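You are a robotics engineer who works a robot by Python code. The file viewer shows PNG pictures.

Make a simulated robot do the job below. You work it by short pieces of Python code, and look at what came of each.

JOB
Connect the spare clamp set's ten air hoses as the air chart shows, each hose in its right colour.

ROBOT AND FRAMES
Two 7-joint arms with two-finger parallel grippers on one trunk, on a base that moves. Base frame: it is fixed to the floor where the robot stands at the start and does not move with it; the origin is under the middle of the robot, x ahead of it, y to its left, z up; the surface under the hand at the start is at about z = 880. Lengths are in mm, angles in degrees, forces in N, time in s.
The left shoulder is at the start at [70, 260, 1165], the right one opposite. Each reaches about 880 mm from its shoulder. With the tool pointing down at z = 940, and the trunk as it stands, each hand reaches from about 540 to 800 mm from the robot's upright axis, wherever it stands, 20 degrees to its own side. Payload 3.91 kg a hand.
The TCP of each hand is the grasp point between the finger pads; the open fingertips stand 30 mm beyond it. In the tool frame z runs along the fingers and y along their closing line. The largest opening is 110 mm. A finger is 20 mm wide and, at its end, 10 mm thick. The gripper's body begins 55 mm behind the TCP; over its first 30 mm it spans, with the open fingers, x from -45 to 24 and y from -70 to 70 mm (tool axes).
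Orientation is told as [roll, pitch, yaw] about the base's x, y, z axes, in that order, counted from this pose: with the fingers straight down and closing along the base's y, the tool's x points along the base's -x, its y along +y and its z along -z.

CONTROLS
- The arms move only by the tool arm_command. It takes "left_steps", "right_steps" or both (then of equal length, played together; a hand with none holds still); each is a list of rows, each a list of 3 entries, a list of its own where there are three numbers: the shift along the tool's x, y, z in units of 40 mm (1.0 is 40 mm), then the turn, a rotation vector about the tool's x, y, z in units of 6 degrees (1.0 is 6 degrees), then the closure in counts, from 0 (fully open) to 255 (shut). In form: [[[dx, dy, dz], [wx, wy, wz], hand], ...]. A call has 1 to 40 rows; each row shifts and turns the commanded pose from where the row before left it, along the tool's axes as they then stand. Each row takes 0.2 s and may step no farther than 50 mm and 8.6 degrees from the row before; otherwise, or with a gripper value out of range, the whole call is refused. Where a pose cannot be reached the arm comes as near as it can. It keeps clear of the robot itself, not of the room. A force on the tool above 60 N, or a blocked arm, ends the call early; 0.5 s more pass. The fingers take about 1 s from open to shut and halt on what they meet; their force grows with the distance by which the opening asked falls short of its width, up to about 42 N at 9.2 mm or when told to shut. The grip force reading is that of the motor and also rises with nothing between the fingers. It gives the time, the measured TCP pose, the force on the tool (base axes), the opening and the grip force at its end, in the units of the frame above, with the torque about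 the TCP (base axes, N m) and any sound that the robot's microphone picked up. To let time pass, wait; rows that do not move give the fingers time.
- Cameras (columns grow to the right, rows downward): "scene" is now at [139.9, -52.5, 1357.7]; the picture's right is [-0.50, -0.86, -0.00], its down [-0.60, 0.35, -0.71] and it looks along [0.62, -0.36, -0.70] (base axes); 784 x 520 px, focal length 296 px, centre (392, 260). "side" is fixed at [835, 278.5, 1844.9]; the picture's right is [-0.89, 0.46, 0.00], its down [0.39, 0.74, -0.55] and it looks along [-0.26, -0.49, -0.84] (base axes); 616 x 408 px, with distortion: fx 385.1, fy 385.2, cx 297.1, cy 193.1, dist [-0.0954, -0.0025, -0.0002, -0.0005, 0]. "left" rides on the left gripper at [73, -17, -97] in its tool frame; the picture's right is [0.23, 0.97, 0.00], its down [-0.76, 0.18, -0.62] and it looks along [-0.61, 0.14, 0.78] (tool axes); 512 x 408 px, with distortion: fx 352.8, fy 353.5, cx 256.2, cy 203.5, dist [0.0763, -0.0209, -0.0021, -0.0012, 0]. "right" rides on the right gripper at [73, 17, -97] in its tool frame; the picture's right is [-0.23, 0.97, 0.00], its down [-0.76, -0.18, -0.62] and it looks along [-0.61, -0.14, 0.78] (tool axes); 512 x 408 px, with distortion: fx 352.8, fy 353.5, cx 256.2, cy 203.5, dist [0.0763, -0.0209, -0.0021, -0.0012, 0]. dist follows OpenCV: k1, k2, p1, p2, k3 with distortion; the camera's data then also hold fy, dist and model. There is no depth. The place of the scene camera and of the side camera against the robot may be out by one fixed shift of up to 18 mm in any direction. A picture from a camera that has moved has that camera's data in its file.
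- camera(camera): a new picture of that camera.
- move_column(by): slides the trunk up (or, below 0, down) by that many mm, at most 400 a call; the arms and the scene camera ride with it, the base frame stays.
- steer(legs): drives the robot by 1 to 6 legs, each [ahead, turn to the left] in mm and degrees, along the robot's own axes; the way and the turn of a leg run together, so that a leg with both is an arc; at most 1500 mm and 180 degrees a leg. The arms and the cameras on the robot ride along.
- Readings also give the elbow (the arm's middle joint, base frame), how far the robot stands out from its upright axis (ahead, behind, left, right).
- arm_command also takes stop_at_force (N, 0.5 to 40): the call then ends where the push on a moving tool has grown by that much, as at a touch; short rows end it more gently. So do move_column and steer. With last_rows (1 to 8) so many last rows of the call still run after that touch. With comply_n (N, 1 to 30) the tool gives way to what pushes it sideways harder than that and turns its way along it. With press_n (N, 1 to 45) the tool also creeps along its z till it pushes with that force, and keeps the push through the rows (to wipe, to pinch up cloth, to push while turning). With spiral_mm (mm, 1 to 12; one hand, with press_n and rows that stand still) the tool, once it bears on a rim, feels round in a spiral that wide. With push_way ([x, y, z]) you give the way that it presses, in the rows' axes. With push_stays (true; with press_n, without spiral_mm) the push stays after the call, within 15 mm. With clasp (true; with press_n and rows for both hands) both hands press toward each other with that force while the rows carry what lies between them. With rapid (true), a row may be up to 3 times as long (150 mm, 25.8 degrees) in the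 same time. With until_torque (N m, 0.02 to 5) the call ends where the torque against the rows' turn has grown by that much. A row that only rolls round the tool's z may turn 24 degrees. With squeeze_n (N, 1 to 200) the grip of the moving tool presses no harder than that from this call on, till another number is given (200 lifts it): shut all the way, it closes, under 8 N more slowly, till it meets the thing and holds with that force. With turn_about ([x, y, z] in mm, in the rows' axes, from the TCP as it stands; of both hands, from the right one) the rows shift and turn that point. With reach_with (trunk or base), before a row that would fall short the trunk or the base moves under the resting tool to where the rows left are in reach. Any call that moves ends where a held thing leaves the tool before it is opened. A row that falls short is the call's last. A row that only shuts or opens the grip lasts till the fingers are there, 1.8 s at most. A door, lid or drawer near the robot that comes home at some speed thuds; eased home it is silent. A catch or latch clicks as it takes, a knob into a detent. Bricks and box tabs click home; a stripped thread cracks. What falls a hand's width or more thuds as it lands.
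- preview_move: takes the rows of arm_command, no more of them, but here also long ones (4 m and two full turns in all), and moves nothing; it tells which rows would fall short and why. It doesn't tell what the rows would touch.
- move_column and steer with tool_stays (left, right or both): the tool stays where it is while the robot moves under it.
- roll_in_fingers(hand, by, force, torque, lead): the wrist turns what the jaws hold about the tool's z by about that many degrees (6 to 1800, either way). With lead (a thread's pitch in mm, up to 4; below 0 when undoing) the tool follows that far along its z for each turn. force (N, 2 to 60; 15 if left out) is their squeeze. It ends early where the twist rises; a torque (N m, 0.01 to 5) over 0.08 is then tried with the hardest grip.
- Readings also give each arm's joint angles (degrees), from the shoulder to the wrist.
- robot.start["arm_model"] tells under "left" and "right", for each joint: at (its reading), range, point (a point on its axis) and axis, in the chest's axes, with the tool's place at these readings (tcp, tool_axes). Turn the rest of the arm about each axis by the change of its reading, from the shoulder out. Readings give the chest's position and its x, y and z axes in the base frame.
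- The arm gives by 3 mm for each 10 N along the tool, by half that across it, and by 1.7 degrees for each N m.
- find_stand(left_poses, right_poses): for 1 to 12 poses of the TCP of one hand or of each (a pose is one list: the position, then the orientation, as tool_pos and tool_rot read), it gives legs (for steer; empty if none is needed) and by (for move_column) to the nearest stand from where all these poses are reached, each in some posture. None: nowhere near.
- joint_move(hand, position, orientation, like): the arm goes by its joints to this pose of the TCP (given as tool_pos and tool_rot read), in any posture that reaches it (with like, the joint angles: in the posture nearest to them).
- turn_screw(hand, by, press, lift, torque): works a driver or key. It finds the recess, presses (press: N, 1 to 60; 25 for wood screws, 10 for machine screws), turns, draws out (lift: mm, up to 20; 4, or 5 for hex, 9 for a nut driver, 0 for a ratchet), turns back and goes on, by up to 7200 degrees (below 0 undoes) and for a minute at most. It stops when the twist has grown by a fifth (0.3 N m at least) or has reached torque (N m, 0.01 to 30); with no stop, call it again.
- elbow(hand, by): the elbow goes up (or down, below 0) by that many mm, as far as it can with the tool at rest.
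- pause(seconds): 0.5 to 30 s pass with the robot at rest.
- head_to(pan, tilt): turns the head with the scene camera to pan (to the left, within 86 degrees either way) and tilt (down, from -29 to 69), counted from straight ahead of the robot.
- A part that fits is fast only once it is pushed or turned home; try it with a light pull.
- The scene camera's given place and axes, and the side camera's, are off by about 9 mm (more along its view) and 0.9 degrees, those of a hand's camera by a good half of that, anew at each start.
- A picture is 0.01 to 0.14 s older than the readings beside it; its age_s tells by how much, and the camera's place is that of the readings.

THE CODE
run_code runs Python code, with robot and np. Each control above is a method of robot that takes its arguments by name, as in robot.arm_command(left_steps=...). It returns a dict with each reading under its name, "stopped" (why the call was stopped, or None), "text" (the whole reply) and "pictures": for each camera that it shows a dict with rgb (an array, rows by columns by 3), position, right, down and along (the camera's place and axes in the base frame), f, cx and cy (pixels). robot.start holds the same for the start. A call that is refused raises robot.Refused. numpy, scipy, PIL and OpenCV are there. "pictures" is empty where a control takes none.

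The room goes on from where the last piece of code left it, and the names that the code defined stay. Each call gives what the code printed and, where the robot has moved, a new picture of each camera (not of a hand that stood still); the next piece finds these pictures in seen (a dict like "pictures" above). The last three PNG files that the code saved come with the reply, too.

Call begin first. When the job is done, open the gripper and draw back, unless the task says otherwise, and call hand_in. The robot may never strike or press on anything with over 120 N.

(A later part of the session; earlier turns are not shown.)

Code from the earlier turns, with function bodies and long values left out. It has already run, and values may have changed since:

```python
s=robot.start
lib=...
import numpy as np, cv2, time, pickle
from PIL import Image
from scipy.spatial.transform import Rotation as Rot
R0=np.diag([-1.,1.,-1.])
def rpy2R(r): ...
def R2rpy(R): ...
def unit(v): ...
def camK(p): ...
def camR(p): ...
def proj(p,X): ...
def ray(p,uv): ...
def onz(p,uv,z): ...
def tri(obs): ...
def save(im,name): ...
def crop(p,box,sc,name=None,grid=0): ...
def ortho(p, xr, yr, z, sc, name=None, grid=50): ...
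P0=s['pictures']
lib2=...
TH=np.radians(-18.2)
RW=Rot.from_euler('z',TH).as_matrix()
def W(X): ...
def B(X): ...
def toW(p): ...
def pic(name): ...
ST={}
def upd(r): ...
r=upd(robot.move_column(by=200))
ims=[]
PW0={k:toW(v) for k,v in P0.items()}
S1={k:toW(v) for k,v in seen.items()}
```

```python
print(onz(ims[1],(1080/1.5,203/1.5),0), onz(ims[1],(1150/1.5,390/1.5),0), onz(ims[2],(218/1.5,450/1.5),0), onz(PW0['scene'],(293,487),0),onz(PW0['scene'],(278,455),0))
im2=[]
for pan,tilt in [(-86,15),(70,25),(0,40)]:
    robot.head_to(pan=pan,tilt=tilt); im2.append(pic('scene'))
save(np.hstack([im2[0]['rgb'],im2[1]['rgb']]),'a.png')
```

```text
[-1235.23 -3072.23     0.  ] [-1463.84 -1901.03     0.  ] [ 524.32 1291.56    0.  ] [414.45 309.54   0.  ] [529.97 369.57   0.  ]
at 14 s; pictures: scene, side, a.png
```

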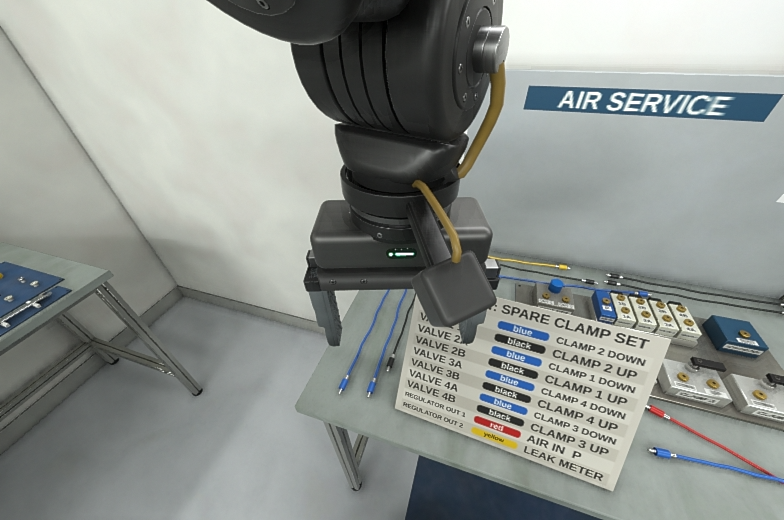

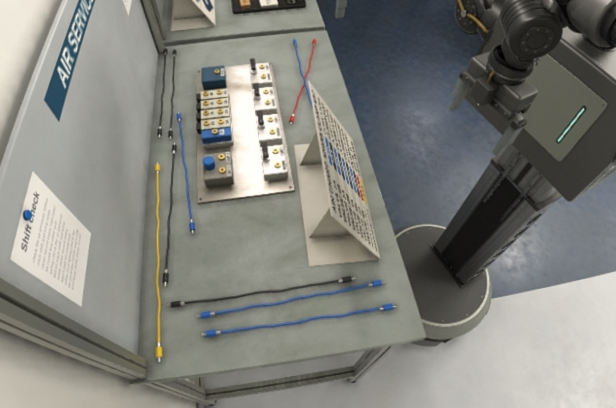

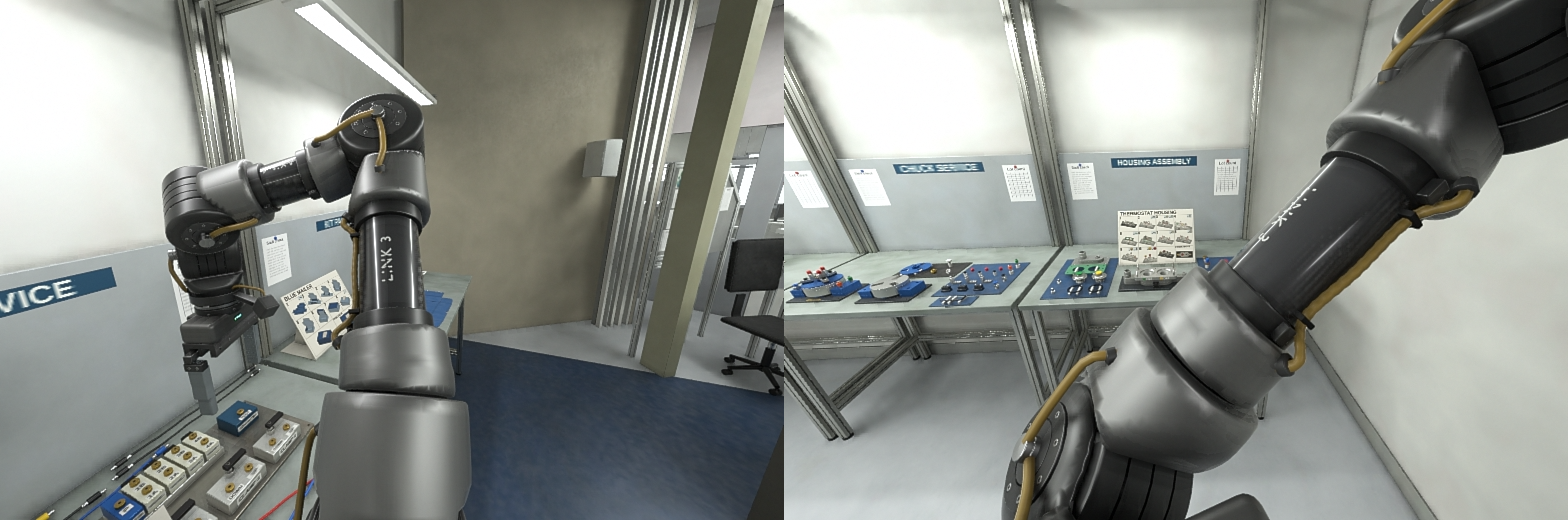

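```python
lib3=r'''
AM=robot.start['arm_model']
def _rot(ax,a):
    x,y,z=ax;c=np.cos(a);s_=np.sin(a);C=1-c
    return np.array([[c+x*x*C,x*y*C-z*s_,x*z*C+y*s_],[y*x*C+z*s_,c+y*y*C,y*z*C-x*s_],[z*x*C-y*s_,z*y*C+x*s_,c+z*z*C]])
_AM={}
for h in AM:
    m=AM[h]; U,S_,Vt=np.linalg.svd(np.array(m['tool_axes']).T)
    _AM[h]=dict(at=np.array(m['at']),rng=np.array(m['range']),pt=np.array(m['point']),ax=np.array([unit(a) for a in m['axis']]),tcp=np.array(m['tcp']),R=U@Vt)
def fk(h,q):
    m=_AM[h];R=np.eye(3);t=np.zeros(3);P=[];A=[]
    for i in range(7):
        p=R@m['pt'][i]+t;a=R@m['ax'][i];P.append(p);A.append(a)
        Q=_rot(a,np.radians(q[i]-m['at'][i]));R=Q@R;t=Q@(t-p)+p
    return R@m['tcp']+t,R@m['R'],np.array(P),np.array(A)
def chest():
    return W(ST['chest position']), RW.T@np.array(ST['chest axes']).T
def ik(h,p,R,q0,ch=None,it=60,margin=3,pull=0.0):
    cp,cR=ch if ch is not None else chest()
    p=cR.T@(np.array(p,float)-cp);R=cR.T@R;q=np.array(q0,float);rg=_AM[h]['rng'];lo=rg[:,0]+margin;hi=rg[:,1]-margin
    for k in range(it):
        t,Rt,P,A=fk(h,q)
        e=np.r_[p-t,200*Rot.from_matrix(R@Rt.T).as_rotvec()]
        if np.linalg.norm(e)<0.3 and (pull==0 or k>25): break
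        J=np.vstack([np.cross(A,t-P).T,200*A.T])
        n=np.linalg.norm(e); e2=e*min(1,120/max(n,1e-9))
        w=np.ones(7)
        for _ in range(2):
            Jw=J*w
            Ji=(Jw.T@np.linalg.inv(Jw@Jw.T+100*np.eye(6)))*w[:,None]
            dq=np.degrees(Ji@e2)
            if pull and k<25:
                g=-((q-(lo+hi)/2)/((hi-lo)/2))**5*pull; dq+=(np.eye(7)-Ji@J)@g
            bad=((q+dq<lo)&(dq<0))|((q+dq>hi)&(dq>0))
            if not bad.any(): break
            w[bad]=0.02
        q=np.clip(q+dq,lo,hi)
    t,Rt,P,A=fk(h,q)
    e=np.r_[p-t,200*Rot.from_matrix(R@Rt.T).as_rotvec()]
    return q,np.linalg.norm(e),P@cR.T+cp
def jmargin(h,q):
    rg=_AM[h]['rng'];return np.minimum(q-rg[:,0],rg[:,1]-q)
def iks(h,p,R,ch=None,n=12,seed=0):
    rs=np.random.RandomState(seed);rg=_AM[h]['rng'];out=[]
    for i in range(n):
        q0=np.array([rs.uniform(0,130),rs.uniform(0,90),rs.uniform(-100,100),rs.uniform(30,110),0,0,rs.uniform(-150,150)])
        q,e,P=ik(h,p,R,q0,ch,pull=8)
        if e<1: out.append((jmargin(h,q).min(),q,P))
    out.sort(key=lambda a:-a[0]);return out
def toolR(z,x):
    z=unit(z);x=np.array(x,float);x=unit(x-z*(x@z));return np.stack([x,np.cross(z,x),z],1)
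def dirv(az): return np.array([np.cos(np.radians(az)),np.sin(np.radians(az)),0.])
DOWN=np.array([0,0,-1.])
def insR(az,beta):
    # the hand stands toward azimuth az from the port, camera on the low side
    b=np.radians(beta); return toolR(DOWN*np.cos(b)-dirv(az)*np.sin(b),DOWN)
def pickR(t,beta,roll=0):
    t=unit(t);b=np.radians(beta);d=unit(DOWN-t*(DOWN@t));d=_rot(t,np.radians(roll))@d
    return toolR(t*np.cos(b)+d*np.sin(b),t)
def pose(h): return W(ST[h+'_tool_pos']), RW.T@rpy2R(ST[h+'_tool_rot'])
def joints(h): return np.array(ST[h+'_joint angles'])
def basepose():
    x,y,a=ST['robot x, y, heading'];return np.r_[W([x,y,0])[:2],a-np.degrees(TH)]
'''
open('lib3.py','w').write(lib3); exec(lib3)
for h in ['left','right']:
    t,R,P,A=fk(h,joints(h));cp,cR=chest();print(cR@t+cp,pose(h)[0])
def show(h,name,tip,R,ch):
    o=iks(h,np.array(tip)-R[:,2]*27,R,ch,n=8)
    print(h,name,'none' if not o else (len(o),round(o[0][0]),o[0][1].round(),'elb',o[0][2][3].round(),'j5',o[0][2][4].round()))
t0=time.time()
for st in [(200,-480,1300)]:
    ch=(np.array(st,float),np.eye(3)); print(st)
    show('right','1B',(860,-385,985),insR(-90,38),ch)
    show('right','4B',(860,-523,985),insR(-90,38),ch)
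    show('right','4B -70',(860,-523,985),insR(-70,38),ch)
    show('right','leak',(820,-640,975),insR(-90,38),ch)
    show('right','C4U',(650,-655,965),insR(-150,38),ch)
    show('right','C2D',(650,-320,965),insR(-130,38),ch)
    show('left','C2D',(650,-320,965),insR(120,38),ch)
    show('left','C1D',(650,-180,965),insR(80,38),ch)
    show('left','C4U',(650,-655,965),insR(170,38),ch)
    show('left','OUT1',(825,-195,965),insR(90,38),ch)
    show('left','blue L',(880,275,888),pickR((1,0,0),40),ch)
    show('left','yel',(1020,-270,888),toolR((0.5,0,-1),(0,1,0)),ch)
    show('right','blk',(1020,-450,888),toolR((0.5,0,-1),(0,1,0)),ch)
    show('right','blk',(1020,-450,888),toolR((0.5,0,-1),(0,-1,0)),ch)
print(time.time()-t0)
```

```text
[ 302.3    97.32 1353.17] [ 303.7    97.32 1353.2 ]
[ 481.98 -383.82 1329.54] [ 482.8  -383.07 1330.  ]
(200, -480, 1300)
right 1B (1, 16, array([ 82.,  -7., -89.,  31., -60.,  24.,  42.]), 'elb', array([ 639., -663., 1252.]), 'j5', array([ 838., -543., 1226.]))
right 4B (3, 16, array([ 79.,  13., -78.,  49., -68.,  17.,  36.]), 'elb', array([ 640., -796., 1234.]), 'j5', array([ 847., -688., 1226.]))
right 4B -70 (4, 23, array([  89.,    0., -124.,   31.,  -47.,   63.,   33.]), 'elb', array([ 648., -716., 1276.]), 'j5', array([ 862., -639., 1219.]))
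right leak (2, 24, array([ 80.,  33., -88.,  71., -60.,  23.,  41.]), 'elb', array([ 600., -919., 1244.]), 'j5', array([ 800., -799., 1216.]))
right C4U (6, 6, array([   4.,    1.,  -15.,  138.,   37., -108.,  -46.]), 'elb', array([ 323., -738.,  924.]), 'j5', array([ 485., -688., 1086.]))
right C2D (2, 7, array([ 21., -16., -58., 105.,  49., -93., -36.]), 'elb', array([ 412., -609.,  973.]), 'j5', array([ 499., -429., 1095.]))
left C2D (3, 15, array([ 54.,  51., -65., 129., -60., -24.,  90.]), 'elb', array([ 487.,   58., 1160.]), 'j5', array([ 589., -151., 1192.]))
left C1D (6, 7, array([106.,   7., 140., 101.,  74.,  20.,  75.]), 'elb', array([ 635., -153., 1378.]), 'j5', array([ 654.,   -5., 1198.]))
left C4U (4, 8, array([  47.,  -15.,  -90.,   94.,   39., -106.,   46.]), 'elb', array([ 534., -345., 1058.]), 'j5', array([ 500., -575., 1087.]))
left OUT1 (2, 31, array([  91.,   39., -116.,   65.,  -43.,   43.,   39.]), 'elb', array([ 581.,   -2., 1291.]), 'j5', array([ 791.,  -59., 1206.]))
left blue L none
left yel (3, 14, array([ 64.,  -4.,  -4.,  16.,   1., -54., -85.]), 'elb', array([ 624., -247., 1165.]), 'j5', array([ 847., -265., 1095.]))
right blk none
right blk none
5.934501647949219
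at 14 s; pictures: none, as the robot has not moved
```

```python
print(basepose())
r=upd(robot.steer(legs=[[0,-96],[490,0],[0,78]])); print(r['stopped'],basepose(),chest(),ST['time'])
upd(robot.head_to(pan=0,tilt=45));
```

```text
[-2.78  0.77 18.  ]
None [  82.9  -489.39   -2.  ] (array([  85.32, -485.86, 1362.6 ]), array([[ 1.  ,  0.03,  0.  ],
       [-0.03,  1.  , -0.  ],
       [-0.  ,  0.  ,  1.  ]])) 24.6
at 26 s; pictures: scene, right, left, side
```

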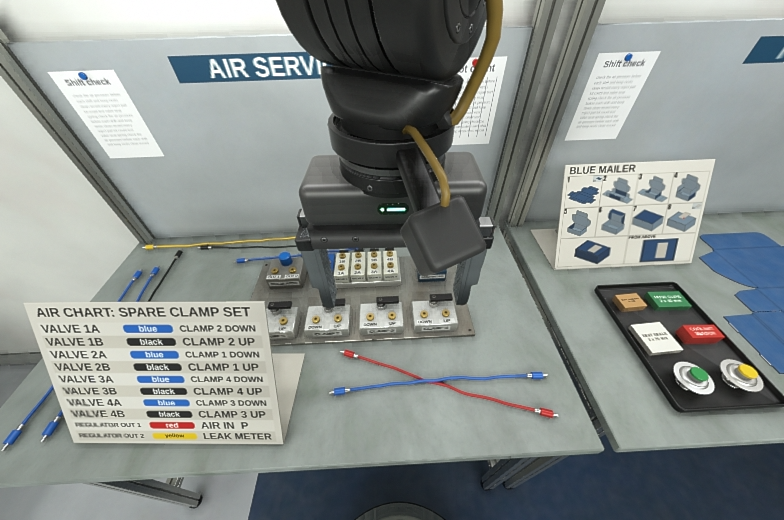

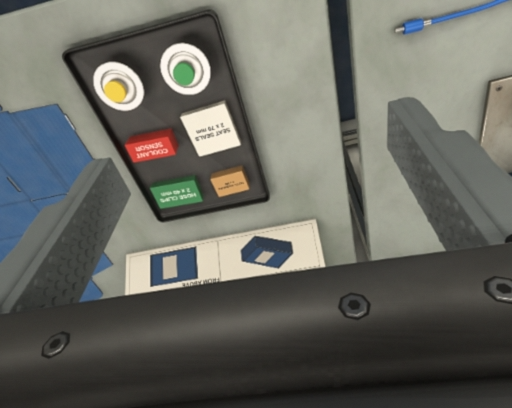

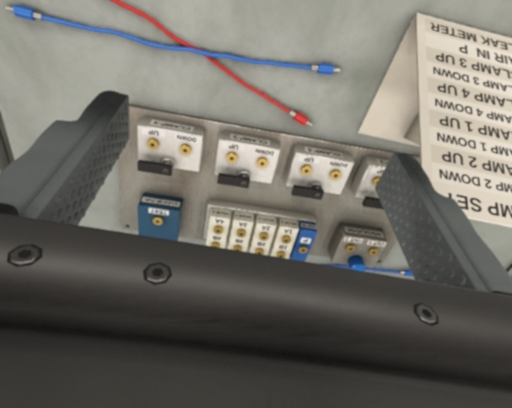

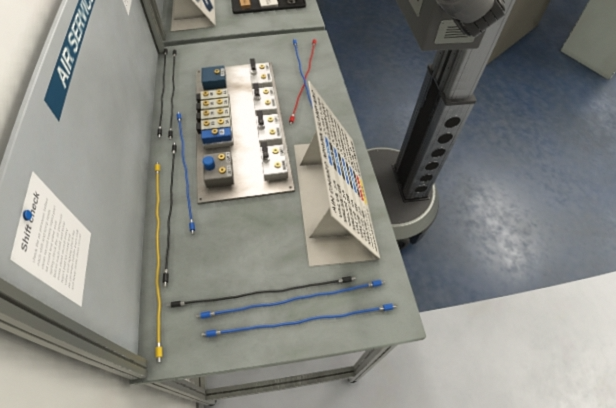

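```python
S={k:toW(v) for k,v in seen.items()}
def boxedges(lo,hi):
    E=[]
    for i in range(3):
        j,k=[a for a in range(3) if a!=i]
        for a in (lo[j],hi[j]):
            for b in (lo[k],hi[k]):
                p=np.zeros(3);q=np.zeros(3);p[i]=lo[i];q[i]=hi[i];p[j]=q[j]=a;p[k]=q[k]=b;E.append((p,q))
    return E
def drawhand(pc,p,R,h,box,sc):
    o=crop(pc,box,sc)
    def pt(X): return tuple(((proj(pc,p+R@X)[0]-box[:2]+.5)*sc).astype(int))
    for lo,hi,c in [((-45,-70,-85),(24,70,-55),(255,0,0)),((-10,55,-55),(10,65,30),(0,255,0)),((-10,-65,-55),(10,-55,30),(0,255,0))]:
        for a,b in boxedges(lo,hi): cv2.line(o,pt(a),pt(b),c,1)
    sg=-1 if h=='left' else 1
    c0=np.array([73,17*sg,-97.]);Rc=np.array([[-.23*sg,.97,0],[-.76,-.18*sg,-.62],[-.61,-.14*sg,.78]]).T
    for a,b in boxedges((-21,-21,-25),(21,21,0)): cv2.line(o,pt(c0+Rc@a),pt(c0+Rc@b),(255,255,0),1)
    for z,r_ in [(-130,45),(-160,45),(-215,50)]:
        for a in range(0,360,15): cv2.circle(o,pt(np.array([r_*np.cos(np.radians(a)),r_*np.sin(np.radians(a)),z])),2,(0,255,255),-1)
    return o
p,R=pose('left'); 
o1=drawhand(S['scene'],p,R,'left',np.array([240,0,560,340]),2.2)
upd(robot.head_to(pan=-60,tilt=25)); sc2=pic('scene')
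p,R=pose('right'); uv=proj(sc2,p)[0].astype(int); print(uv)
o2=drawhand(sc2,p,R,'right',np.array([uv[0]-90,uv[1]-170,uv[0]+90,uv[1]+30]),3.74)
save(np.hstack([o1[:745],o2[:745]]),'a.png')
```

```text
[396 282]
at 27 s; pictures: scene, side, a.png
```

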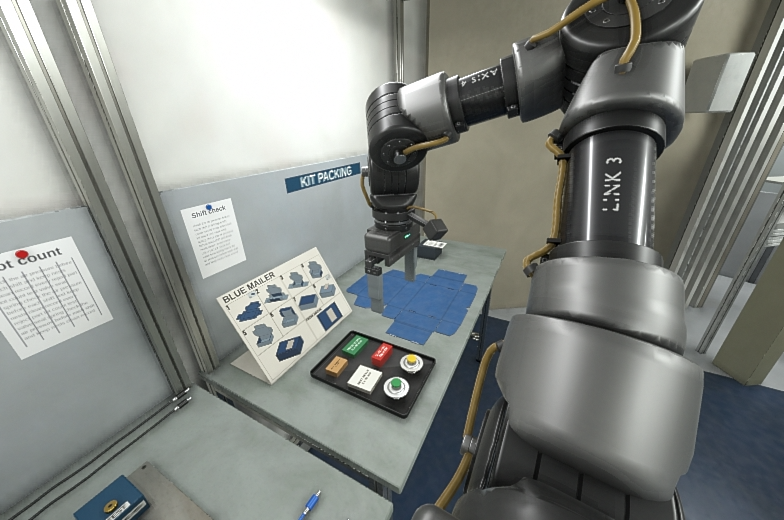

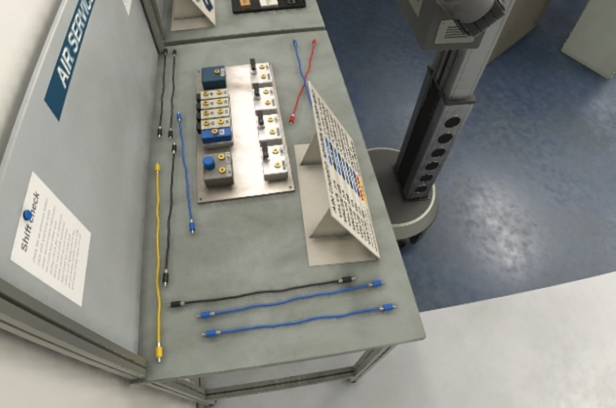

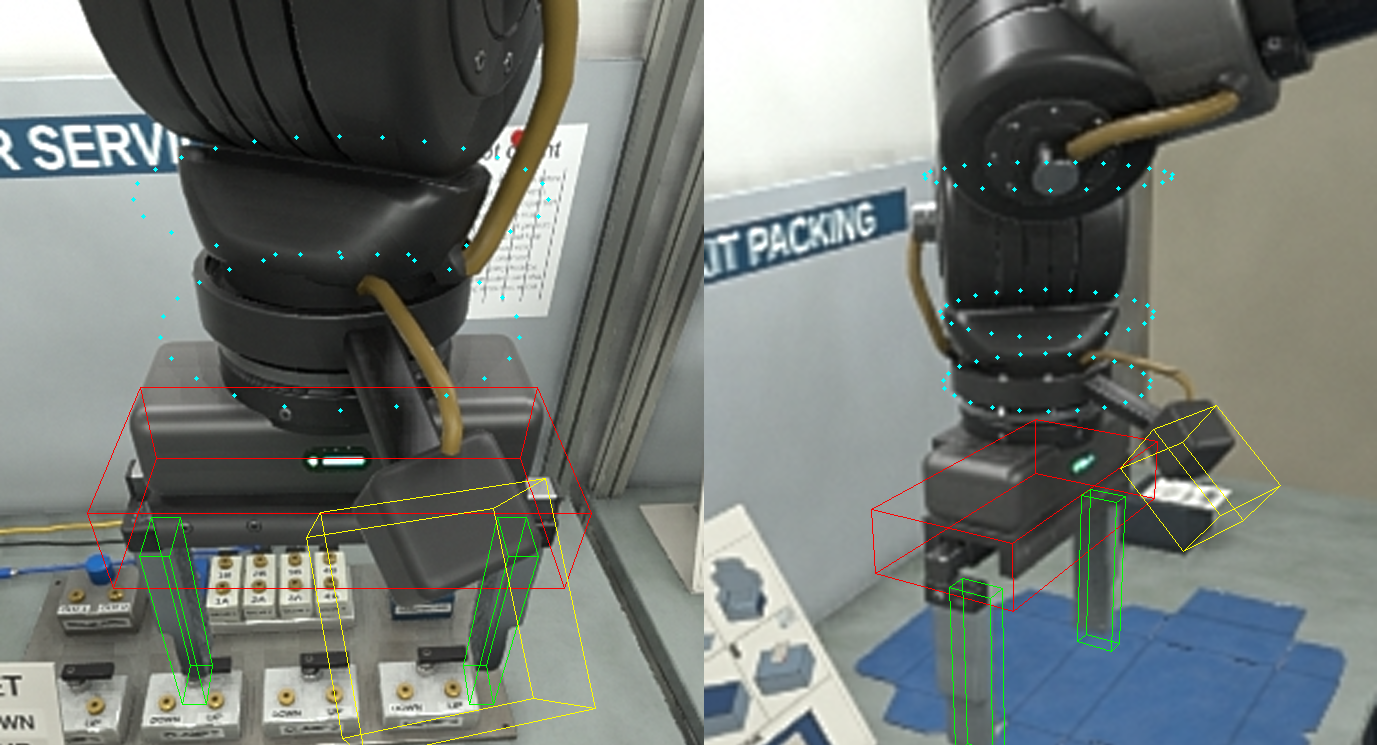

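```python
lib4=r'''
def sd_box(P,lo,hi):
    d=np.maximum(np.array(lo)-P,P-np.array(hi)); return np.linalg.norm(np.maximum(d,0),axis=1)+np.minimum(d.max(1),0)
_cA=np.array([421.,143,885]);_cv=unit([-28,-428,0]);_cu=unit(np.array([572,135,1155.])-_cA);_cu=unit(_cu-_cv*(_cu@_cv));_cn=np.cross(_cv,_cu)
BOXES={'table':((348,-2500,840),(1060,367,880)),'wall':((1045,-2500,0),(1300,400,2500)),
 'postR':((1005,-960,880),(1060,-860,2200)),'postL':((1005,310,880),(1060,370,2200)),
 'plate':((608,-707,880),(905,-105,890)),'clamps':((620,-680,880),(700,-150,935)),'levers':((668,-690,880),(695,-195,968)),
 'valves':((785,-547,880),(895,-318,965)),'reg':((790,-270,880),(885,-165,940)),'knob':((845,-238,880),(885,-198,980)),'leak':((790,-680,880),(880,-590,955)),
 'mailer':((790,-1450,880),(1010,-1000,1140)),'tray':((400,-1400,880),(760,-1050,920)),'gusset':((480,-215,880),(600,60,1050))}
def envd(P):
    D={k:sd_box(P,*b) for k,b in BOXES.items()}
    Q=(P-_cA)@np.stack([_cv,_cu,_cn],1); D['chart']=sd_box(Q,(-5,0,-5),(435,318,5))
    return D
def handsph(h,w=30):
    sg=-1 if h=='left' else 1;L=[]
    for y in(-1,1):
        for z in(22,5,-15,-35): L.append((0,y*(w/2+5),z,8 if z>20 else 11))
    for y in(-58,-30,0,30,58):
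        for x in(-32,11):
            for z in(-68,-90): L.append((x,y,z,15))
    L+=[(0,0,-130,44),(0,0,-160,46),(78,18*sg,-104,21),(55,13*sg,-122,12)]
    return np.array(L,float)
def spheres(h,p,R,P=None,w=30):
    L=handsph(h,w);C=p+L[:,:3]@R.T;r=L[:,3];nm=['finger']*8+['body']*20+['wrist']*2+['cam']*2
    if P is not None:
        E=[(P[5],56,'j6'),(P[4],60,'j5'),(P[3],66,'elbow')]
        for t in(.25,.5,.75): E+=[(P[3]+(P[4]-P[3])*t,52,'fore'),(P[1]+(P[3]-P[1])*t,58,'upper')]
        C=np.vstack([C]+[e[0] for e in E]);r=np.r_[r,[e[1] for e in E]];nm+=[e[2] for e in E]
    return C,r,nm
def clear(h,p,R,P=None,w=30,nofinger=False):
    C,r,nm=spheres(h,p,R,P,w);best=(1e9,'','')
    if nofinger: C,r,nm=C[8:],r[8:],nm[8:]
    for k,d in envd(C).items():
        i=np.argmin(d-r)
        if d[i]-r[i]<best[0]: best=(round(float(d[i]-r[i]),1),nm[i],k)
    return best
def armP(h,q=None):
    cp,cR=chest();return fk(h,joints(h) if q is None else q)[2]@cR.T+cp
def mutual(a,b):
    d=np.linalg.norm(a[0][:,None]-b[0][None],axis=2)-a[1][:,None]-b[1][None];i,j=np.unravel_index(d.argmin(),d.shape);return round(float(d[i,j]),1),a[2][i],b[2][j]
OTHER={'left':'right','right':'left'}
GRIP={'left':0,'right':0}
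def w2c(w): return int(np.clip(round(255*(1-w/110.)),0,255))
def interp(p0,R0_,p1,R1,step=30,ang=6,about=None,n=None):
    a=np.zeros(3) if about is None else np.array(about,float)
    rv=Rot.from_matrix(R0_.T@R1).as_rotvec();q0=p0+R0_@a;q1=np.array(p1,float)+R1@a
    if n is None: n=max(1,int(np.ceil(max((np.linalg.norm(q1-q0)+np.linalg.norm(a)*np.linalg.norm(rv))/step,np.degrees(np.linalg.norm(rv))/ang)-1e-6)))
    out=[]
    for i in range(1,n+1):
        t=i/n;R=R0_@Rot.from_rotvec(rv*t).as_matrix();out.append((q0+(q1-q0)*t-R@a,R))
    return out
def mkpath(h,wps,step=30,ang=6,about=None):
    p,R=pose(h);path=[]
    for p1,R1 in wps:
        R1=R if R1 is None else R1;p1=p if p1 is None else np.array(p1,float)
        path+=interp(p,R,p1,R1,step,ang,about);p,R=p1,R1
    return path
def torows(h,path,g,start=None):
    p,R=pose(h) if start is None else start;rows=[]
    for p1,R1 in path:
        rows.append([(R.T@(p1-p)/40).tolist(),(np.degrees(Rot.from_matrix(R.T@R1).as_rotvec())/6).tolist(),int(g)]);p,R=p1,R1
    return rows
def simulate(h,path,q=None,ch=None,w=None,other=True):
    q=joints(h) if q is None else q;worst=(1e9,);we=0;wm=(1e9,);jm=1e9
    w=ST[h+'_gripper_width'] if w is None else w
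    o=OTHER[h];so=spheres(o,*pose(o),armP(o),ST[o+'_gripper_width'])
    for i,(p,R) in enumerate(path):
        q,e,P=ik(h,p,R,q,ch,margin=1);we=max(we,e);c=clear(h,p,R,P,w,True);jm=min(jm,jmargin(h,q).min())
        if c[0]<worst[0]: worst=c+(i,)
        if other:
            m=mutual(spheres(h,p,R,P,w),so)
            if m[0]<wm[0]: wm=m+(i,)
    return dict(err=round(we,1),clr=worst,mut=wm,jm=round(jm),q=q.round(),elbow=P[3].round())
def status(h):
    p,R=pose(h);return f"{h}: p={p.round(1)} z={R[:,2].round(2)} x={R[:,0].round(2)} F={W(ST[h+'_wrist_force']).round(1)} w={ST[h+'_gripper_width']} gf={ST[h+'_gripper_force']} q={joints(h).round()} elb={W(ST[h+'_elbow']).round()} clr={clear(h,p,R,armP(h),ST[h+'_gripper_width'],True)}"
class Stop(Exception): pass
LAST={}
def send(h,rows,**kw):
    r=upd(robot.arm_command(**{h+'_steps':rows},**kw));LAST['r']=r
    ex=[l for l in r['text'].split('\n') if l.split(':')[0] not in KEYS0]
    if ex: print('   >>',ex)
    return r
KEYS0=set(l.split(':')[0] for l in robot.start['text'].split('\n'))
def move(h,wps,g=None,step=30,ang=6,about=None,minclr=8,check=True,chunk=40,tol=6,hold=0,**kw):
    if g is not None: GRIP[h]=g
    path=mkpath(h,wps,step,ang,about)
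    if check:
        sm=simulate(h,path)
        if sm['clr'][0]<minclr or sm['mut'][0]<0 or sm['err']>8: raise Stop('check: '+str(sm))
    path=path+[path[-1]]*hold
    for i in range(0,len(path),chunk):
        r=send(h,torows(h,path[i:i+chunk],GRIP[h]),**kw)
        if r['stopped']:
            if 'stop_at_force' in kw: return r
            raise Stop(str(r['stopped'])+' '+status(h))
    p,R=pose(h);e=np.linalg.norm(p-path[-1][0]);ea=np.degrees(Rot.from_matrix(R.T@path[-1][1]).magnitude())
    if e>tol or ea>tol/2: raise Stop(f'short by {e:.1f} mm {ea:.1f} deg '+status(h))
    return r
def grip(h,g,n=1,**kw):
    GRIP[h]=g;return send(h,[[[0,0,0],[0,0,0],int(g)]]*n,**kw)
def hpic(h):
    p=pic(h);p['tool']=pose(h);p['hand']=h;p['w']=ST[h+'_gripper_width'];p['q']=joints(h);return p
def RZ(a): return Rot.from_euler('z',a,degrees=True).as_matrix()
'''
open('lib4.py','w').write(lib4); exec(lib4)
print(status('left'));print(status('right'))
RD=R0.copy()
print(simulate('left',mkpath('left',[((480,-150,1330),RD)])))
print(simulate('right',mkpath('right',[((560,-700,1200),RD),((620,-560,1080),RD)])))
```

```text
left: p=[ 401.2 -498.1 1354.2] z=[ 0.  0. -1.] x=[-1.    0.03  0.  ] F=[ 0.9 -0.1 -0.1] w=110.1 gf=0.1 q=[ 133.    3.  -82.  118.  -75.   42. -146.] elb=[ 438. -251. 1627.] clr=(297.4, 'body', 'chart')
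right: p=[  404.5 -1012.1  1330.3] z=[ 0.  0. -1.] x=[-1.    0.03  0.  ] F=[ 1.  -0.5  0. ] w=109.9 gf=0.1 q=[  3. 138.  -5. 119. -62.  40. 126.] elb=[  157. -1005.  1645.] clr=(422.3, 'body', 'mailer')
{'err': np.float64(59.8), 'clr': (221.1, 'body', 'chart', 11), 'mut': (296.2, 'cam', 'upper', 0), 'jm': 1, 'q': array([ 145.,   50., -109.,  140.,  -83.,   34., -171.]), 'elbow': array([ 334.,   36., 1576.])}
{'err': np.float64(153.1), 'clr': (165.7, 'body', 'levers', 19), 'mut': (115.7, 'cam', 'finger', 14), 'jm': 1, 'q': array([-65., 146.,  55., 115., -40.,   4., 171.]), 'elbow': array([ 444., -949., 1485.])}
at 27 s; pictures: none, as the robot has not moved
```

```python
lib5=r'''
def family(h,p,R,q,ch=None,stepd=5,maxn=40):
    out=[]
    for sg in (1,-1):
        qq=np.array(q,float);prev=None
        for k in range(maxn):
            t,Rt,P,A=fk(h,qq);J=np.vstack([np.cross(A,t-P).T,200*A.T]);n=np.linalg.svd(J)[2][-1]
            if prev is None: n=n*sg*np.sign(n[2]+1e-9)
            elif n@prev<0: n=-n
            prev=n;q2=qq+n*stepd*2
            if jmargin(h,q2).min()<1: break
            qq,e,P=ik(h,p,R,q2,ch,it=8,margin=1)
            if e>1: break
            out.append((qq.copy(),P))
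    return out
def postures(h,p,R,ch=None,n=6,w=30,seeds=()):
    S_=[]
    for q0 in seeds:
        q,e,P=ik(h,p,R,q0,ch)
        if e<1: S_.append((0,q,P))
    S_+=iks(h,p,R,ch,n);out=[]
    for m,q,P in S_:
        if out and min(np.abs(o['q']-q).max() for o in out)<12: continue
        for qq,PP in [(q,P)]+family(h,p,R,q,ch):
            C,r,nm=spheres(h,p,R,PP,w);d=min((v[32:]-r[32:]).min() for v in envd(C).values())
            out.append(dict(q=qq,jm=jmargin(h,qq).min(),clr=d,elbow=PP[3]))
    for o in out: o['s']=min(o['jm'],35)+min(o['clr']-60,0)*0.6
    out.sort(key=lambda o:-o['s']);return out
def fmt(o): return f"jm={o['jm']:.0f} clr={o['clr']:.0f} q={o['q'].round()} elb={o['elbow'].round()}"
'''
open('lib5.py','w').write(lib5); exec(lib5)
keys=[('right','1B-90',(860,-385,985),insR(-90,38)),('right','1B-110',(860,-385,985),insR(-110,38)),('right','4B',(860,-523,985),insR(-90,38)),('right','leak',(820,-640,975),insR(-100,38)),
('right','C4U',(650,-655,965),insR(-120,38)),('right','C2D',(650,-320,965),insR(-120,38)),
('left','C2D',(650,-320,965),insR(110,38)),('left','C1D',(650,-180,965),insR(80,38)),('left','C4U',(650,-655,965),insR(150,38)),('left','C3D',(650,-460,965),insR(150,38)),('left','OUT1',(825,-195,965),insR(90,38))]
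t0=time.time()
for st in [(100,-480,1360),(180,-480,1400),(180,-480,1300),(150,-600,1350)]:
    ch=(np.array(st,float),np.eye(3)); print(st)
    for h,nm,tip,R in keys:
        o=postures(h,np.array(tip)-27*R[:,2],R,ch,n=5)
        print('  ',h,nm,fmt(o[0]) if o else None)
print(time.time()-t0)
```

```text
(100, -480, 1360)
   right 1B-90 None
   right 1B-110 None
   right 4B None
   right leak None
   right C4U jm=39 clr=149 q=[  78.   46. -108.  104.  -28.   -9.   78.] elb=[ 445. -992. 1293.]
   right C2D jm=23 clr=84 q=[ 65.   0. -85.  78. -47. -30.  86.] elb=[ 515. -712. 1203.]
   left C2D jm=37 clr=-14 q=[ 63.  44. -81.  98. -47.  -5.  63.] elb=[ 434.   22. 1233.]
   left C1D jm=33 clr=31 q=[  82.   45. -108.   72.  -51.   38.   23.] elb=[ 454.   27. 1308.]
   left C4U jm=8 clr=77 q=[  82.  -15. -113.   77.  -47.  -36.  146.] elb=[ 523. -346. 1299.]
   left C3D jm=36 clr=7 q=[  81.   17. -111.  106.  -42.  -45.  134.] elb=[ 534. -140. 1289.]
   left OUT1 None
(180, -480, 1400)
   right 1B-90 None
   right 1B-110 jm=19 clr=135 q=[  76.   -4. -108.   41.  -32.   15.   75.] elb=[ 612. -682. 1301.]
   right 4B None
   right leak jm=37 clr=156 q=[  78.   29. -110.   66.  -32.   24.   56.] elb=[ 585. -900. 1319.]
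   right C4U jm=31 clr=149 q=[ 34.  47. -54. 113. -53. -25.  64.] elb=[  419. -1002.  1183.]
   right C2D jm=25 clr=84 q=[ 57.   2. -87.  90. -44. -42.  87.] elb=[ 567. -724. 1192.]
   left C2D jm=34 clr=-11 q=[ 58.  50. -88. 110. -37. -13.  63.] elb=[ 479.   48. 1258.]
   left C1D jm=39 clr=40 q=[  75.   54. -108.   88.  -44.   27.   26.] elb=[ 485.   70. 1329.]
   left C4U jm=7 clr=80 q=[  74.  -16. -113.   85.  -53.  -49.  153.] elb=[ 588. -354. 1293.]
   left C3D jm=20 clr=37 q=[  1.  -3. -36. 115.  28. -79. -24.] elb=[ 285. -260. 1024.]
   left OUT1 jm=33 clr=76 q=[  76.   27. -111.   35.  -50.   50.   22.] elb=[ 588.  -77. 1303.]
(180, -480, 1300)
   right 1B-90 jm=16 clr=129 q=[  90.   -7. -128.   40.  -20.   44.   81.] elb=[ 622. -668. 1282.]
   right 1B-110 jm=24 clr=135 q=[ 84.   1. -97.  54. -44.  10.  77.] elb=[ 626. -714. 1257.]
   right 4B jm=4 clr=129 q=[ 86.  -6. 140.  14.  80.  10. 166.] elb=[ 625. -720. 1247.]
   right leak None
   right C4U jm=3 clr=149 q=[106. -12. 144. 125.  77. -22. 100.] elb=[ 616. -678. 1380.]
   right C2D jm=24 clr=84 q=[ 73.   1. -89.  99. -58. -37. 112.] elb=[ 612. -712. 1188.]
   left C2D jm=22 clr=-8 q=[ 77.  52. -96. 122. -41. -11.  79.] elb=[ 498.   62. 1241.]
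   left C1D jm=32 clr=27 q=[  93.   59. -115.   99.  -47.   30.   35.] elb=[ 472.   89. 1298.]
   left C4U jm=2 clr=12 q=[ 29. -21. -41.  94. -71. -95.  86.] elb=[ 439. -372. 1008.]
   left C3D jm=13 clr=-3 q=[  6. -10. -23. 126. -15. -99.   6.] elb=[ 318. -300.  935.]
   left OUT1 None
(150, -600, 1350)
   right 1B-90 None
   right 1B-110 None
   right 4B None
   right leak jm=38 clr=147 q=[ 78.  15. -96.  57. -46.  19.  55.] elb=[ 584. -931. 1270.]
   right C4U jm=32 clr=149 q=[ 59.  34. -78. 112. -51. -30.  86.] elb=[  507. -1045.  1185.]
   right C2D jm=6 clr=84 q=[ 61. -17. -81.  65. -48. -37.  83.] elb=[ 531. -719. 1184.]
   left C2D jm=36 clr=-15 q=[ 57.  62. -74. 105. -48.   3.  55.] elb=[ 397.  -21. 1245.]
   left C1D None
   left C4U jm=18 clr=62 q=[ 22.  -5. -59. 105.  63. -86. -31.] elb=[ 375. -400. 1009.]
   left C3D jm=21 clr=-2 q=[  86.   35. -122.  123.  -29.  -49.  124.] elb=[ 543. -144. 1311.]
   left OUT1 None
10.313543796539307
at 27 s; pictures: none, as the robot has not moved
```

```python
def jmove(h,p,R,like):
    r=upd(robot.joint_move(hand=h,position=B(p).tolist(),orientation=R2rpy(RW@R).tolist(),like=[float(a) for a in like]))
    ex=[l for l in r['text'].split('\n') if l.split(':')[0] not in KEYS0]
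    if ex: print('   >>',ex)
    return r
for h,p,R in [('right',(600,-720,1260),insR(-130,35)),('left',(600,-240,1340),insR(130,45))]:
    o=postures(h,p,R,n=10,seeds=[[70,35,-95,100,-45,-20,70]])
    print(h,[fmt(a) for a in o[:3]])
    jmove(h,p,R,o[0]['q']); print(status(h))
upd(robot.head_to(pan=0,tilt=45));
```

```text
right ['jm=23 clr=371 q=[111.  52. -94. 121. -61.   5. 113.] elb=[  378. -1036.  1452.]', 'jm=23 clr=371 q=[ 116.   52. -101.  121.  -56.    6.  113.] elb=[  372. -1034.  1469.]', 'jm=23 clr=371 q=[ 120.   51. -109.  121.  -51.    7.  114.] elb=[  367. -1031.  1486.]']
right: p=[ 600.9 -721.3 1260.7] z=[ 0.37  0.44 -0.82] x=[-0.53 -0.63 -0.57] F=[-0.  -0.2 -0.4] w=109.9 gf=0.0 q=[108.  52. -89. 121. -64.   5. 112.] elb=[  379. -1037.  1442.] clr=(304.0, 'body', 'mailer')
left ['jm=20 clr=256 q=[118.  63. -89. 124. -60.  11. 114.] elb=[ 349.   89. 1455.]', 'jm=20 clr=256 q=[113.  63. -82. 124. -64.  11. 114.] elb=[ 356.   89. 1443.]', 'jm=20 clr=256 q=[123.  63. -97. 124. -56.  11. 114.] elb=[ 342.   89. 1468.]']
left: p=[ 599.5 -240.2 1339. ] z=[ 0.46 -0.54 -0.71] x=[-0.45  0.54 -0.71] F=[0.7 0.5 0.3] w=110.1 gf=0.1 q=[116.  63. -86. 124. -62.  11. 114.] elb=[ 355.   89. 1449.] clr=(177.8, 'cam', 'chart')
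at 39 s; pictures: scene, right, left, side
```

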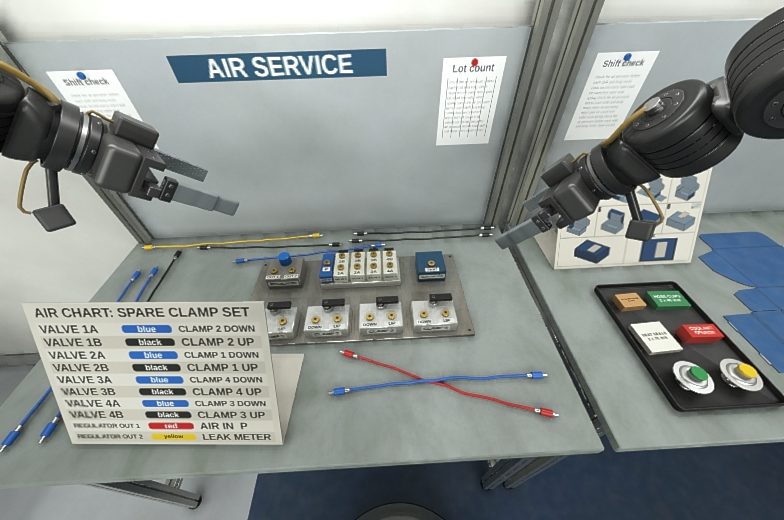

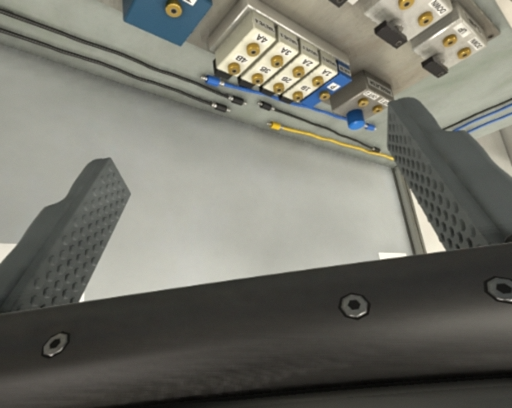

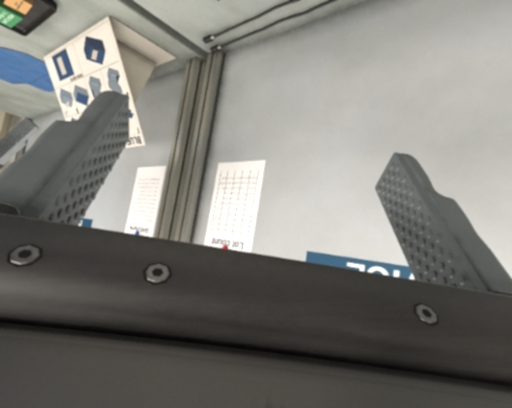

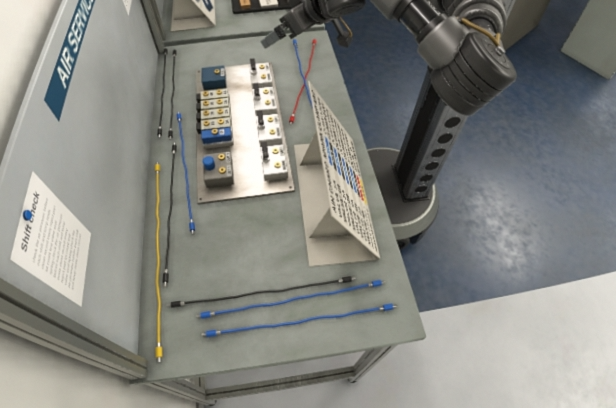

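```python
S={k:toW(v) for k,v in seen.items()}
o=crop(S['side'],(340,0,540,260),4,grid=20)
bp=basepose()
for du,dv,c in [(0,0,(255,0,0)),(50,70,(0,255,0)),(50,-70,(0,255,255)),(-100,70,(255,255,0))]:
    a,b=(proj(S['side'],[[bp[0]+du,bp[1]+dv,300],[bp[0]+du,bp[1]+dv,1100]])-[340,0]+.5)*4
    cv2.line(o,tuple(a.astype(int)),tuple(b.astype(int)),c,1)
save(o,'a.png')
```

```text
at 39 s; pictures: a.png
```

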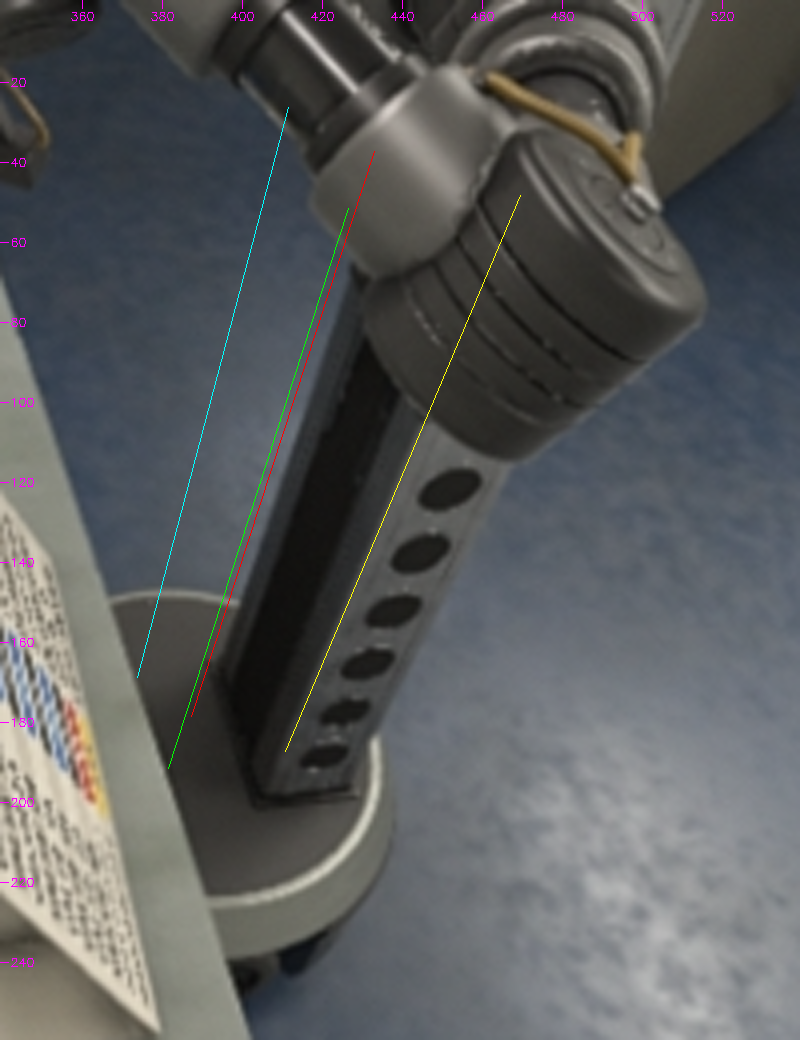

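```python
r=upd(robot.steer(legs=[[140,2]])); print(r['stopped'],basepose())
r=upd(robot.move_column(by=30))
print(status('left'));print(status('right'))
CAL={'left':[],'right':[]}
R=insR(-150,0)
def lookR(az,beta):
    b=np.radians(beta); z=DOWN*np.cos(b)-dirv(az)*np.sin(b); x=DOWN*np.sin(b)+dirv(az)*np.cos(b); return toolR(z,x)
insR=lookR
R=insR(-130,-10)
wp=[((720,-500,1060),R)]
print(simulate('right',mkpath('right',wp)))
move('right',wp); print(status('right'))
CAL['right'].append(hpic('right'))
```

```text
None [ 224.98 -483.21    0.  ]
left: p=[ 734.1 -225.7 1369.8] z=[ 0.47 -0.52 -0.71] x=[-0.47  0.53 -0.71] F=[0.3 0.3 0. ] w=110.1 gf=0.1 q=[116.  63. -86. 124. -62.  11. 114.] elb=[ 475.   91. 1483.] clr=(216.7, 'cam', 'chart')
right: p=[ 750.5 -704.2 1289. ] z=[ 0.35  0.45 -0.82] x=[-0.5  -0.65 -0.57] F=[-0.1  0.2 -0.1] w=109.9 gf=0.2 q=[108.  52. -89. 121. -64.   5. 112.] elb=[  541. -1030.  1472.] clr=(228.0, 'body', 'postR')
<string>:11: RuntimeWarning: invalid value encountered in divide
{'err': np.float64(0.0), 'clr': (138.6, 'body', 'levers', 10), 'mut': (122.6, 'j5', 'finger', 10), 'jm': 5, 'q': array([  92.,   -6., -110.,   77.,  -79.,   12.,  123.]), 'elbow': array([ 671., -676., 1395.])}
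   >> ["right joints allow a turn about the tool's z of: [50.0, -310.0]"]
right: p=[ 719.9 -500.3 1062.8] z=[-0.11 -0.13 -0.98] x=[-0.63 -0.75  0.18] F=[0.5 0.5 0.2] w=109.9 gf=0.1 q=[  98.   -8. -119.   79.  -70.   19.  126.] elb=[ 665. -669. 1424.] clr=(141.5, 'body', 'levers')
at 44 s; pictures: scene, right, left, side
```

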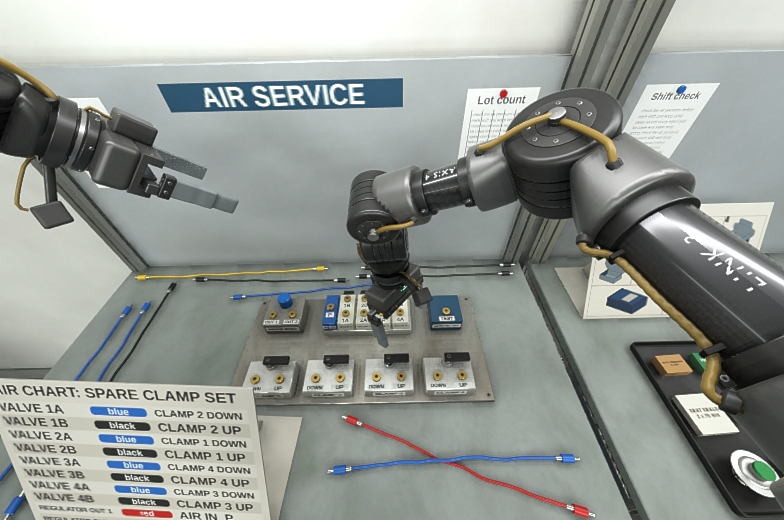

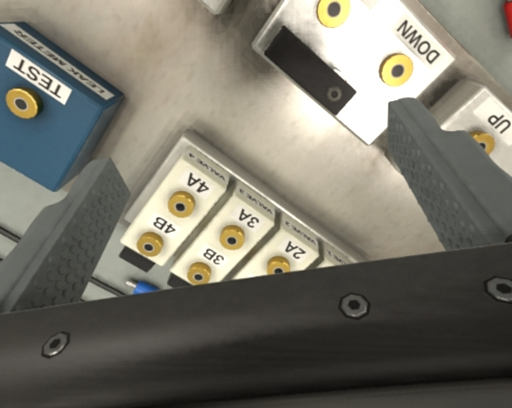

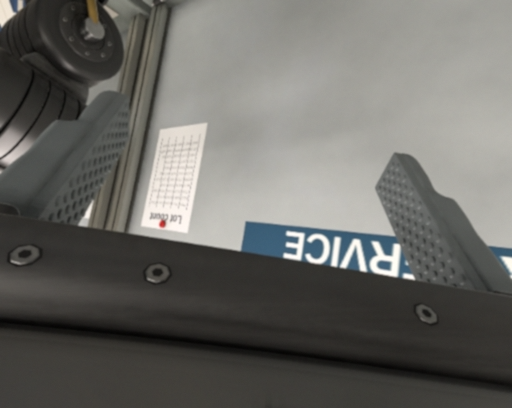

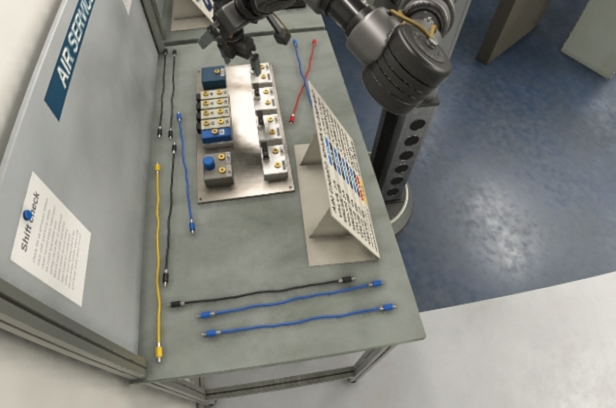

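```python
KEYS0|={"right joints allow a turn about the tool's z of","left joints allow a turn about the tool's z of"}
def campos(h): return np.array([73,(-17 if h=='left' else 17),-97.])
def aim(h,target,R,dist=200,zt=35):
    d=unit(np.array([0,0,zt])-campos(h)); return np.array(target,float)-R@(campos(h)+d*dist)
def survey(h,L):
    for tg,az,be,dist in L:
        R=insR(az,be);p=aim(h,tg,R,dist)
        try:
            move(h,[(p,R)],minclr=20,hold=2); CAL[h].append(hpic(h)); print(tg,az,be,p.round(),joints(h).round())
        except Stop as e: print('skip',tg,az,be,e)
survey('right',[((835,-460,965),-130,0,230),((835,-430,965),-100,10,220),((835,-450,965),-100,30,260),((830,-540,965),-75,10,240),((830,-560,965),-120,15,240),
 ((820,-620,960),-100,-10,220),((700,-600,950),-80,0,260),((650,-570,940),-110,-10,240),((650,-570,940),-130,25,250),((650,-440,940),-120,20,260),((650,-430,940),-90,-5,240),((740,-430,950),-140,10,330),((800,-380,960),-130,15,260)])
def sheet(L,name,cols=4,sc=0.75):
    I=[cv2.resize(p['rgb'] if isinstance(p,dict) else p,None,fx=sc,fy=sc,interpolation=cv2.INTER_AREA if sc<1 else cv2.INTER_CUBIC) for p in L]
    while len(I)%cols: I.append(np.zeros_like(I[0]))
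    save(np.vstack([np.hstack(I[i:i+cols]) for i in range(0,len(I),cols)]),name)
sheet(CAL['right'],'a.png')
```

```text
>> ['left_mean force: [0.23, -0.1, 0.14]', 'right_mean force: [0.72, 0.14, -0.26]']
(835, -460, 965) -130 0 [ 804. -483. 1068.] [  96.   -9. -121.   63.  -63.   19.  116.]
   >> ['left_mean force: [-0.05, -0.04, -0.03]', 'right_mean force: [0.39, 0.1, -0.13]']
(835, -430, 965) -100 10 [ 819. -477. 1052.] [  95.   -5. -124.   67.  -49.   18.   88.]
   >> ['left_mean force: [0.46, 0.54, 0.01]', 'right_mean force: [-0.58, 0.01, 0.11]']
(835, -450, 965) -100 30 [ 804. -556. 1051.] [  91.   22. -118.   88.  -33.    8.   80.]
   >> ['left_mean force: [0.32, 0.13, -0.26]', 'right_mean force: [-0.34, -0.92, 0.21]']
(830, -540, 965) -75 10 [ 836. -602. 1068.] [  99.    9. -127.   72.  -50.   26.   54.]
   >> ['left_mean force: [-0.11, 0.19, 0.22]', 'right_mean force: [0.17, 0.19, 0.18]']
(830, -560, 965) -120 15 [ 787. -616. 1062.] [  96.   23. -115.   96.  -52.   -0.  103.]
   >> ['left_mean force: [0.01, 0.09, -0.19]', 'right_mean force: [-0.31, -0.18, -0.37]']
(820, -620, 960) -100 -10 [ 810. -634. 1059.] [  99.    4. -126.   74.  -68.   16.   80.]
   >> ['left_mean force: [-0.29, -0.09, -0.23]', 'right_mean force: [-0.08, 0.27, 0.18]']
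(700, -600, 950) -80 0 [ 697. -653. 1079.] [ 104.   20. -122.  113.  -60.    2.   79.]
   >> ['left_mean force: [-0.34, 0.41, 0.22]', 'right_mean force: [-0.16, -0.04, 0.31]']
(650, -570, 940) -110 -10 [ 633. -588. 1057.] [ 100.    4. -119.  112.  -68.    5.  126.]
   >> ['left_mean force: [-0.16, -0.23, -0.02]', 'right_mean force: [-0.16, -0.16, -0.13]']
(650, -570, 940) -130 25 [ 581. -635. 1029.] [  85.   32. -118.  140.  -53.  -46.  134.]
   >> ['left_mean force: [0.0, 0.06, -0.09]', 'right_mean force: [0.17, 0.14, -0.25]']
(650, -440, 940) -120 20 [ 593. -515. 1044.] [  92.    8. -115.  129.  -57.  -31.  143.]
   >> ['left_mean force: [0.26, -0.03, 0.05]', 'right_mean force: [0.23, 0.01, -0.13]']
(650, -430, 940) -90 -5 [ 640. -463. 1055.] [  98.  -11. -116.   97.  -67.    6.  107.]
   >> ['left_mean force: [-0.18, -0.11, 0.11]', 'right_mean force: [0.06, -0.02, 0.39]']
(740, -430, 950) -140 10 [ 637. -490. 1122.] [ 102.    2. -106.  117.  -68.   -6.  164.]
   >> ['left_mean force: [0.23, 0.17, -0.06]', 'right_mean force: [0.4, 0.01, -0.13]']
(800, -380, 960) -130 15 [ 737. -436. 1071.] [  95.   -2. -111.   91.  -58.   -6.  133.]
at 69 s; pictures: scene, right, side, a.png
```

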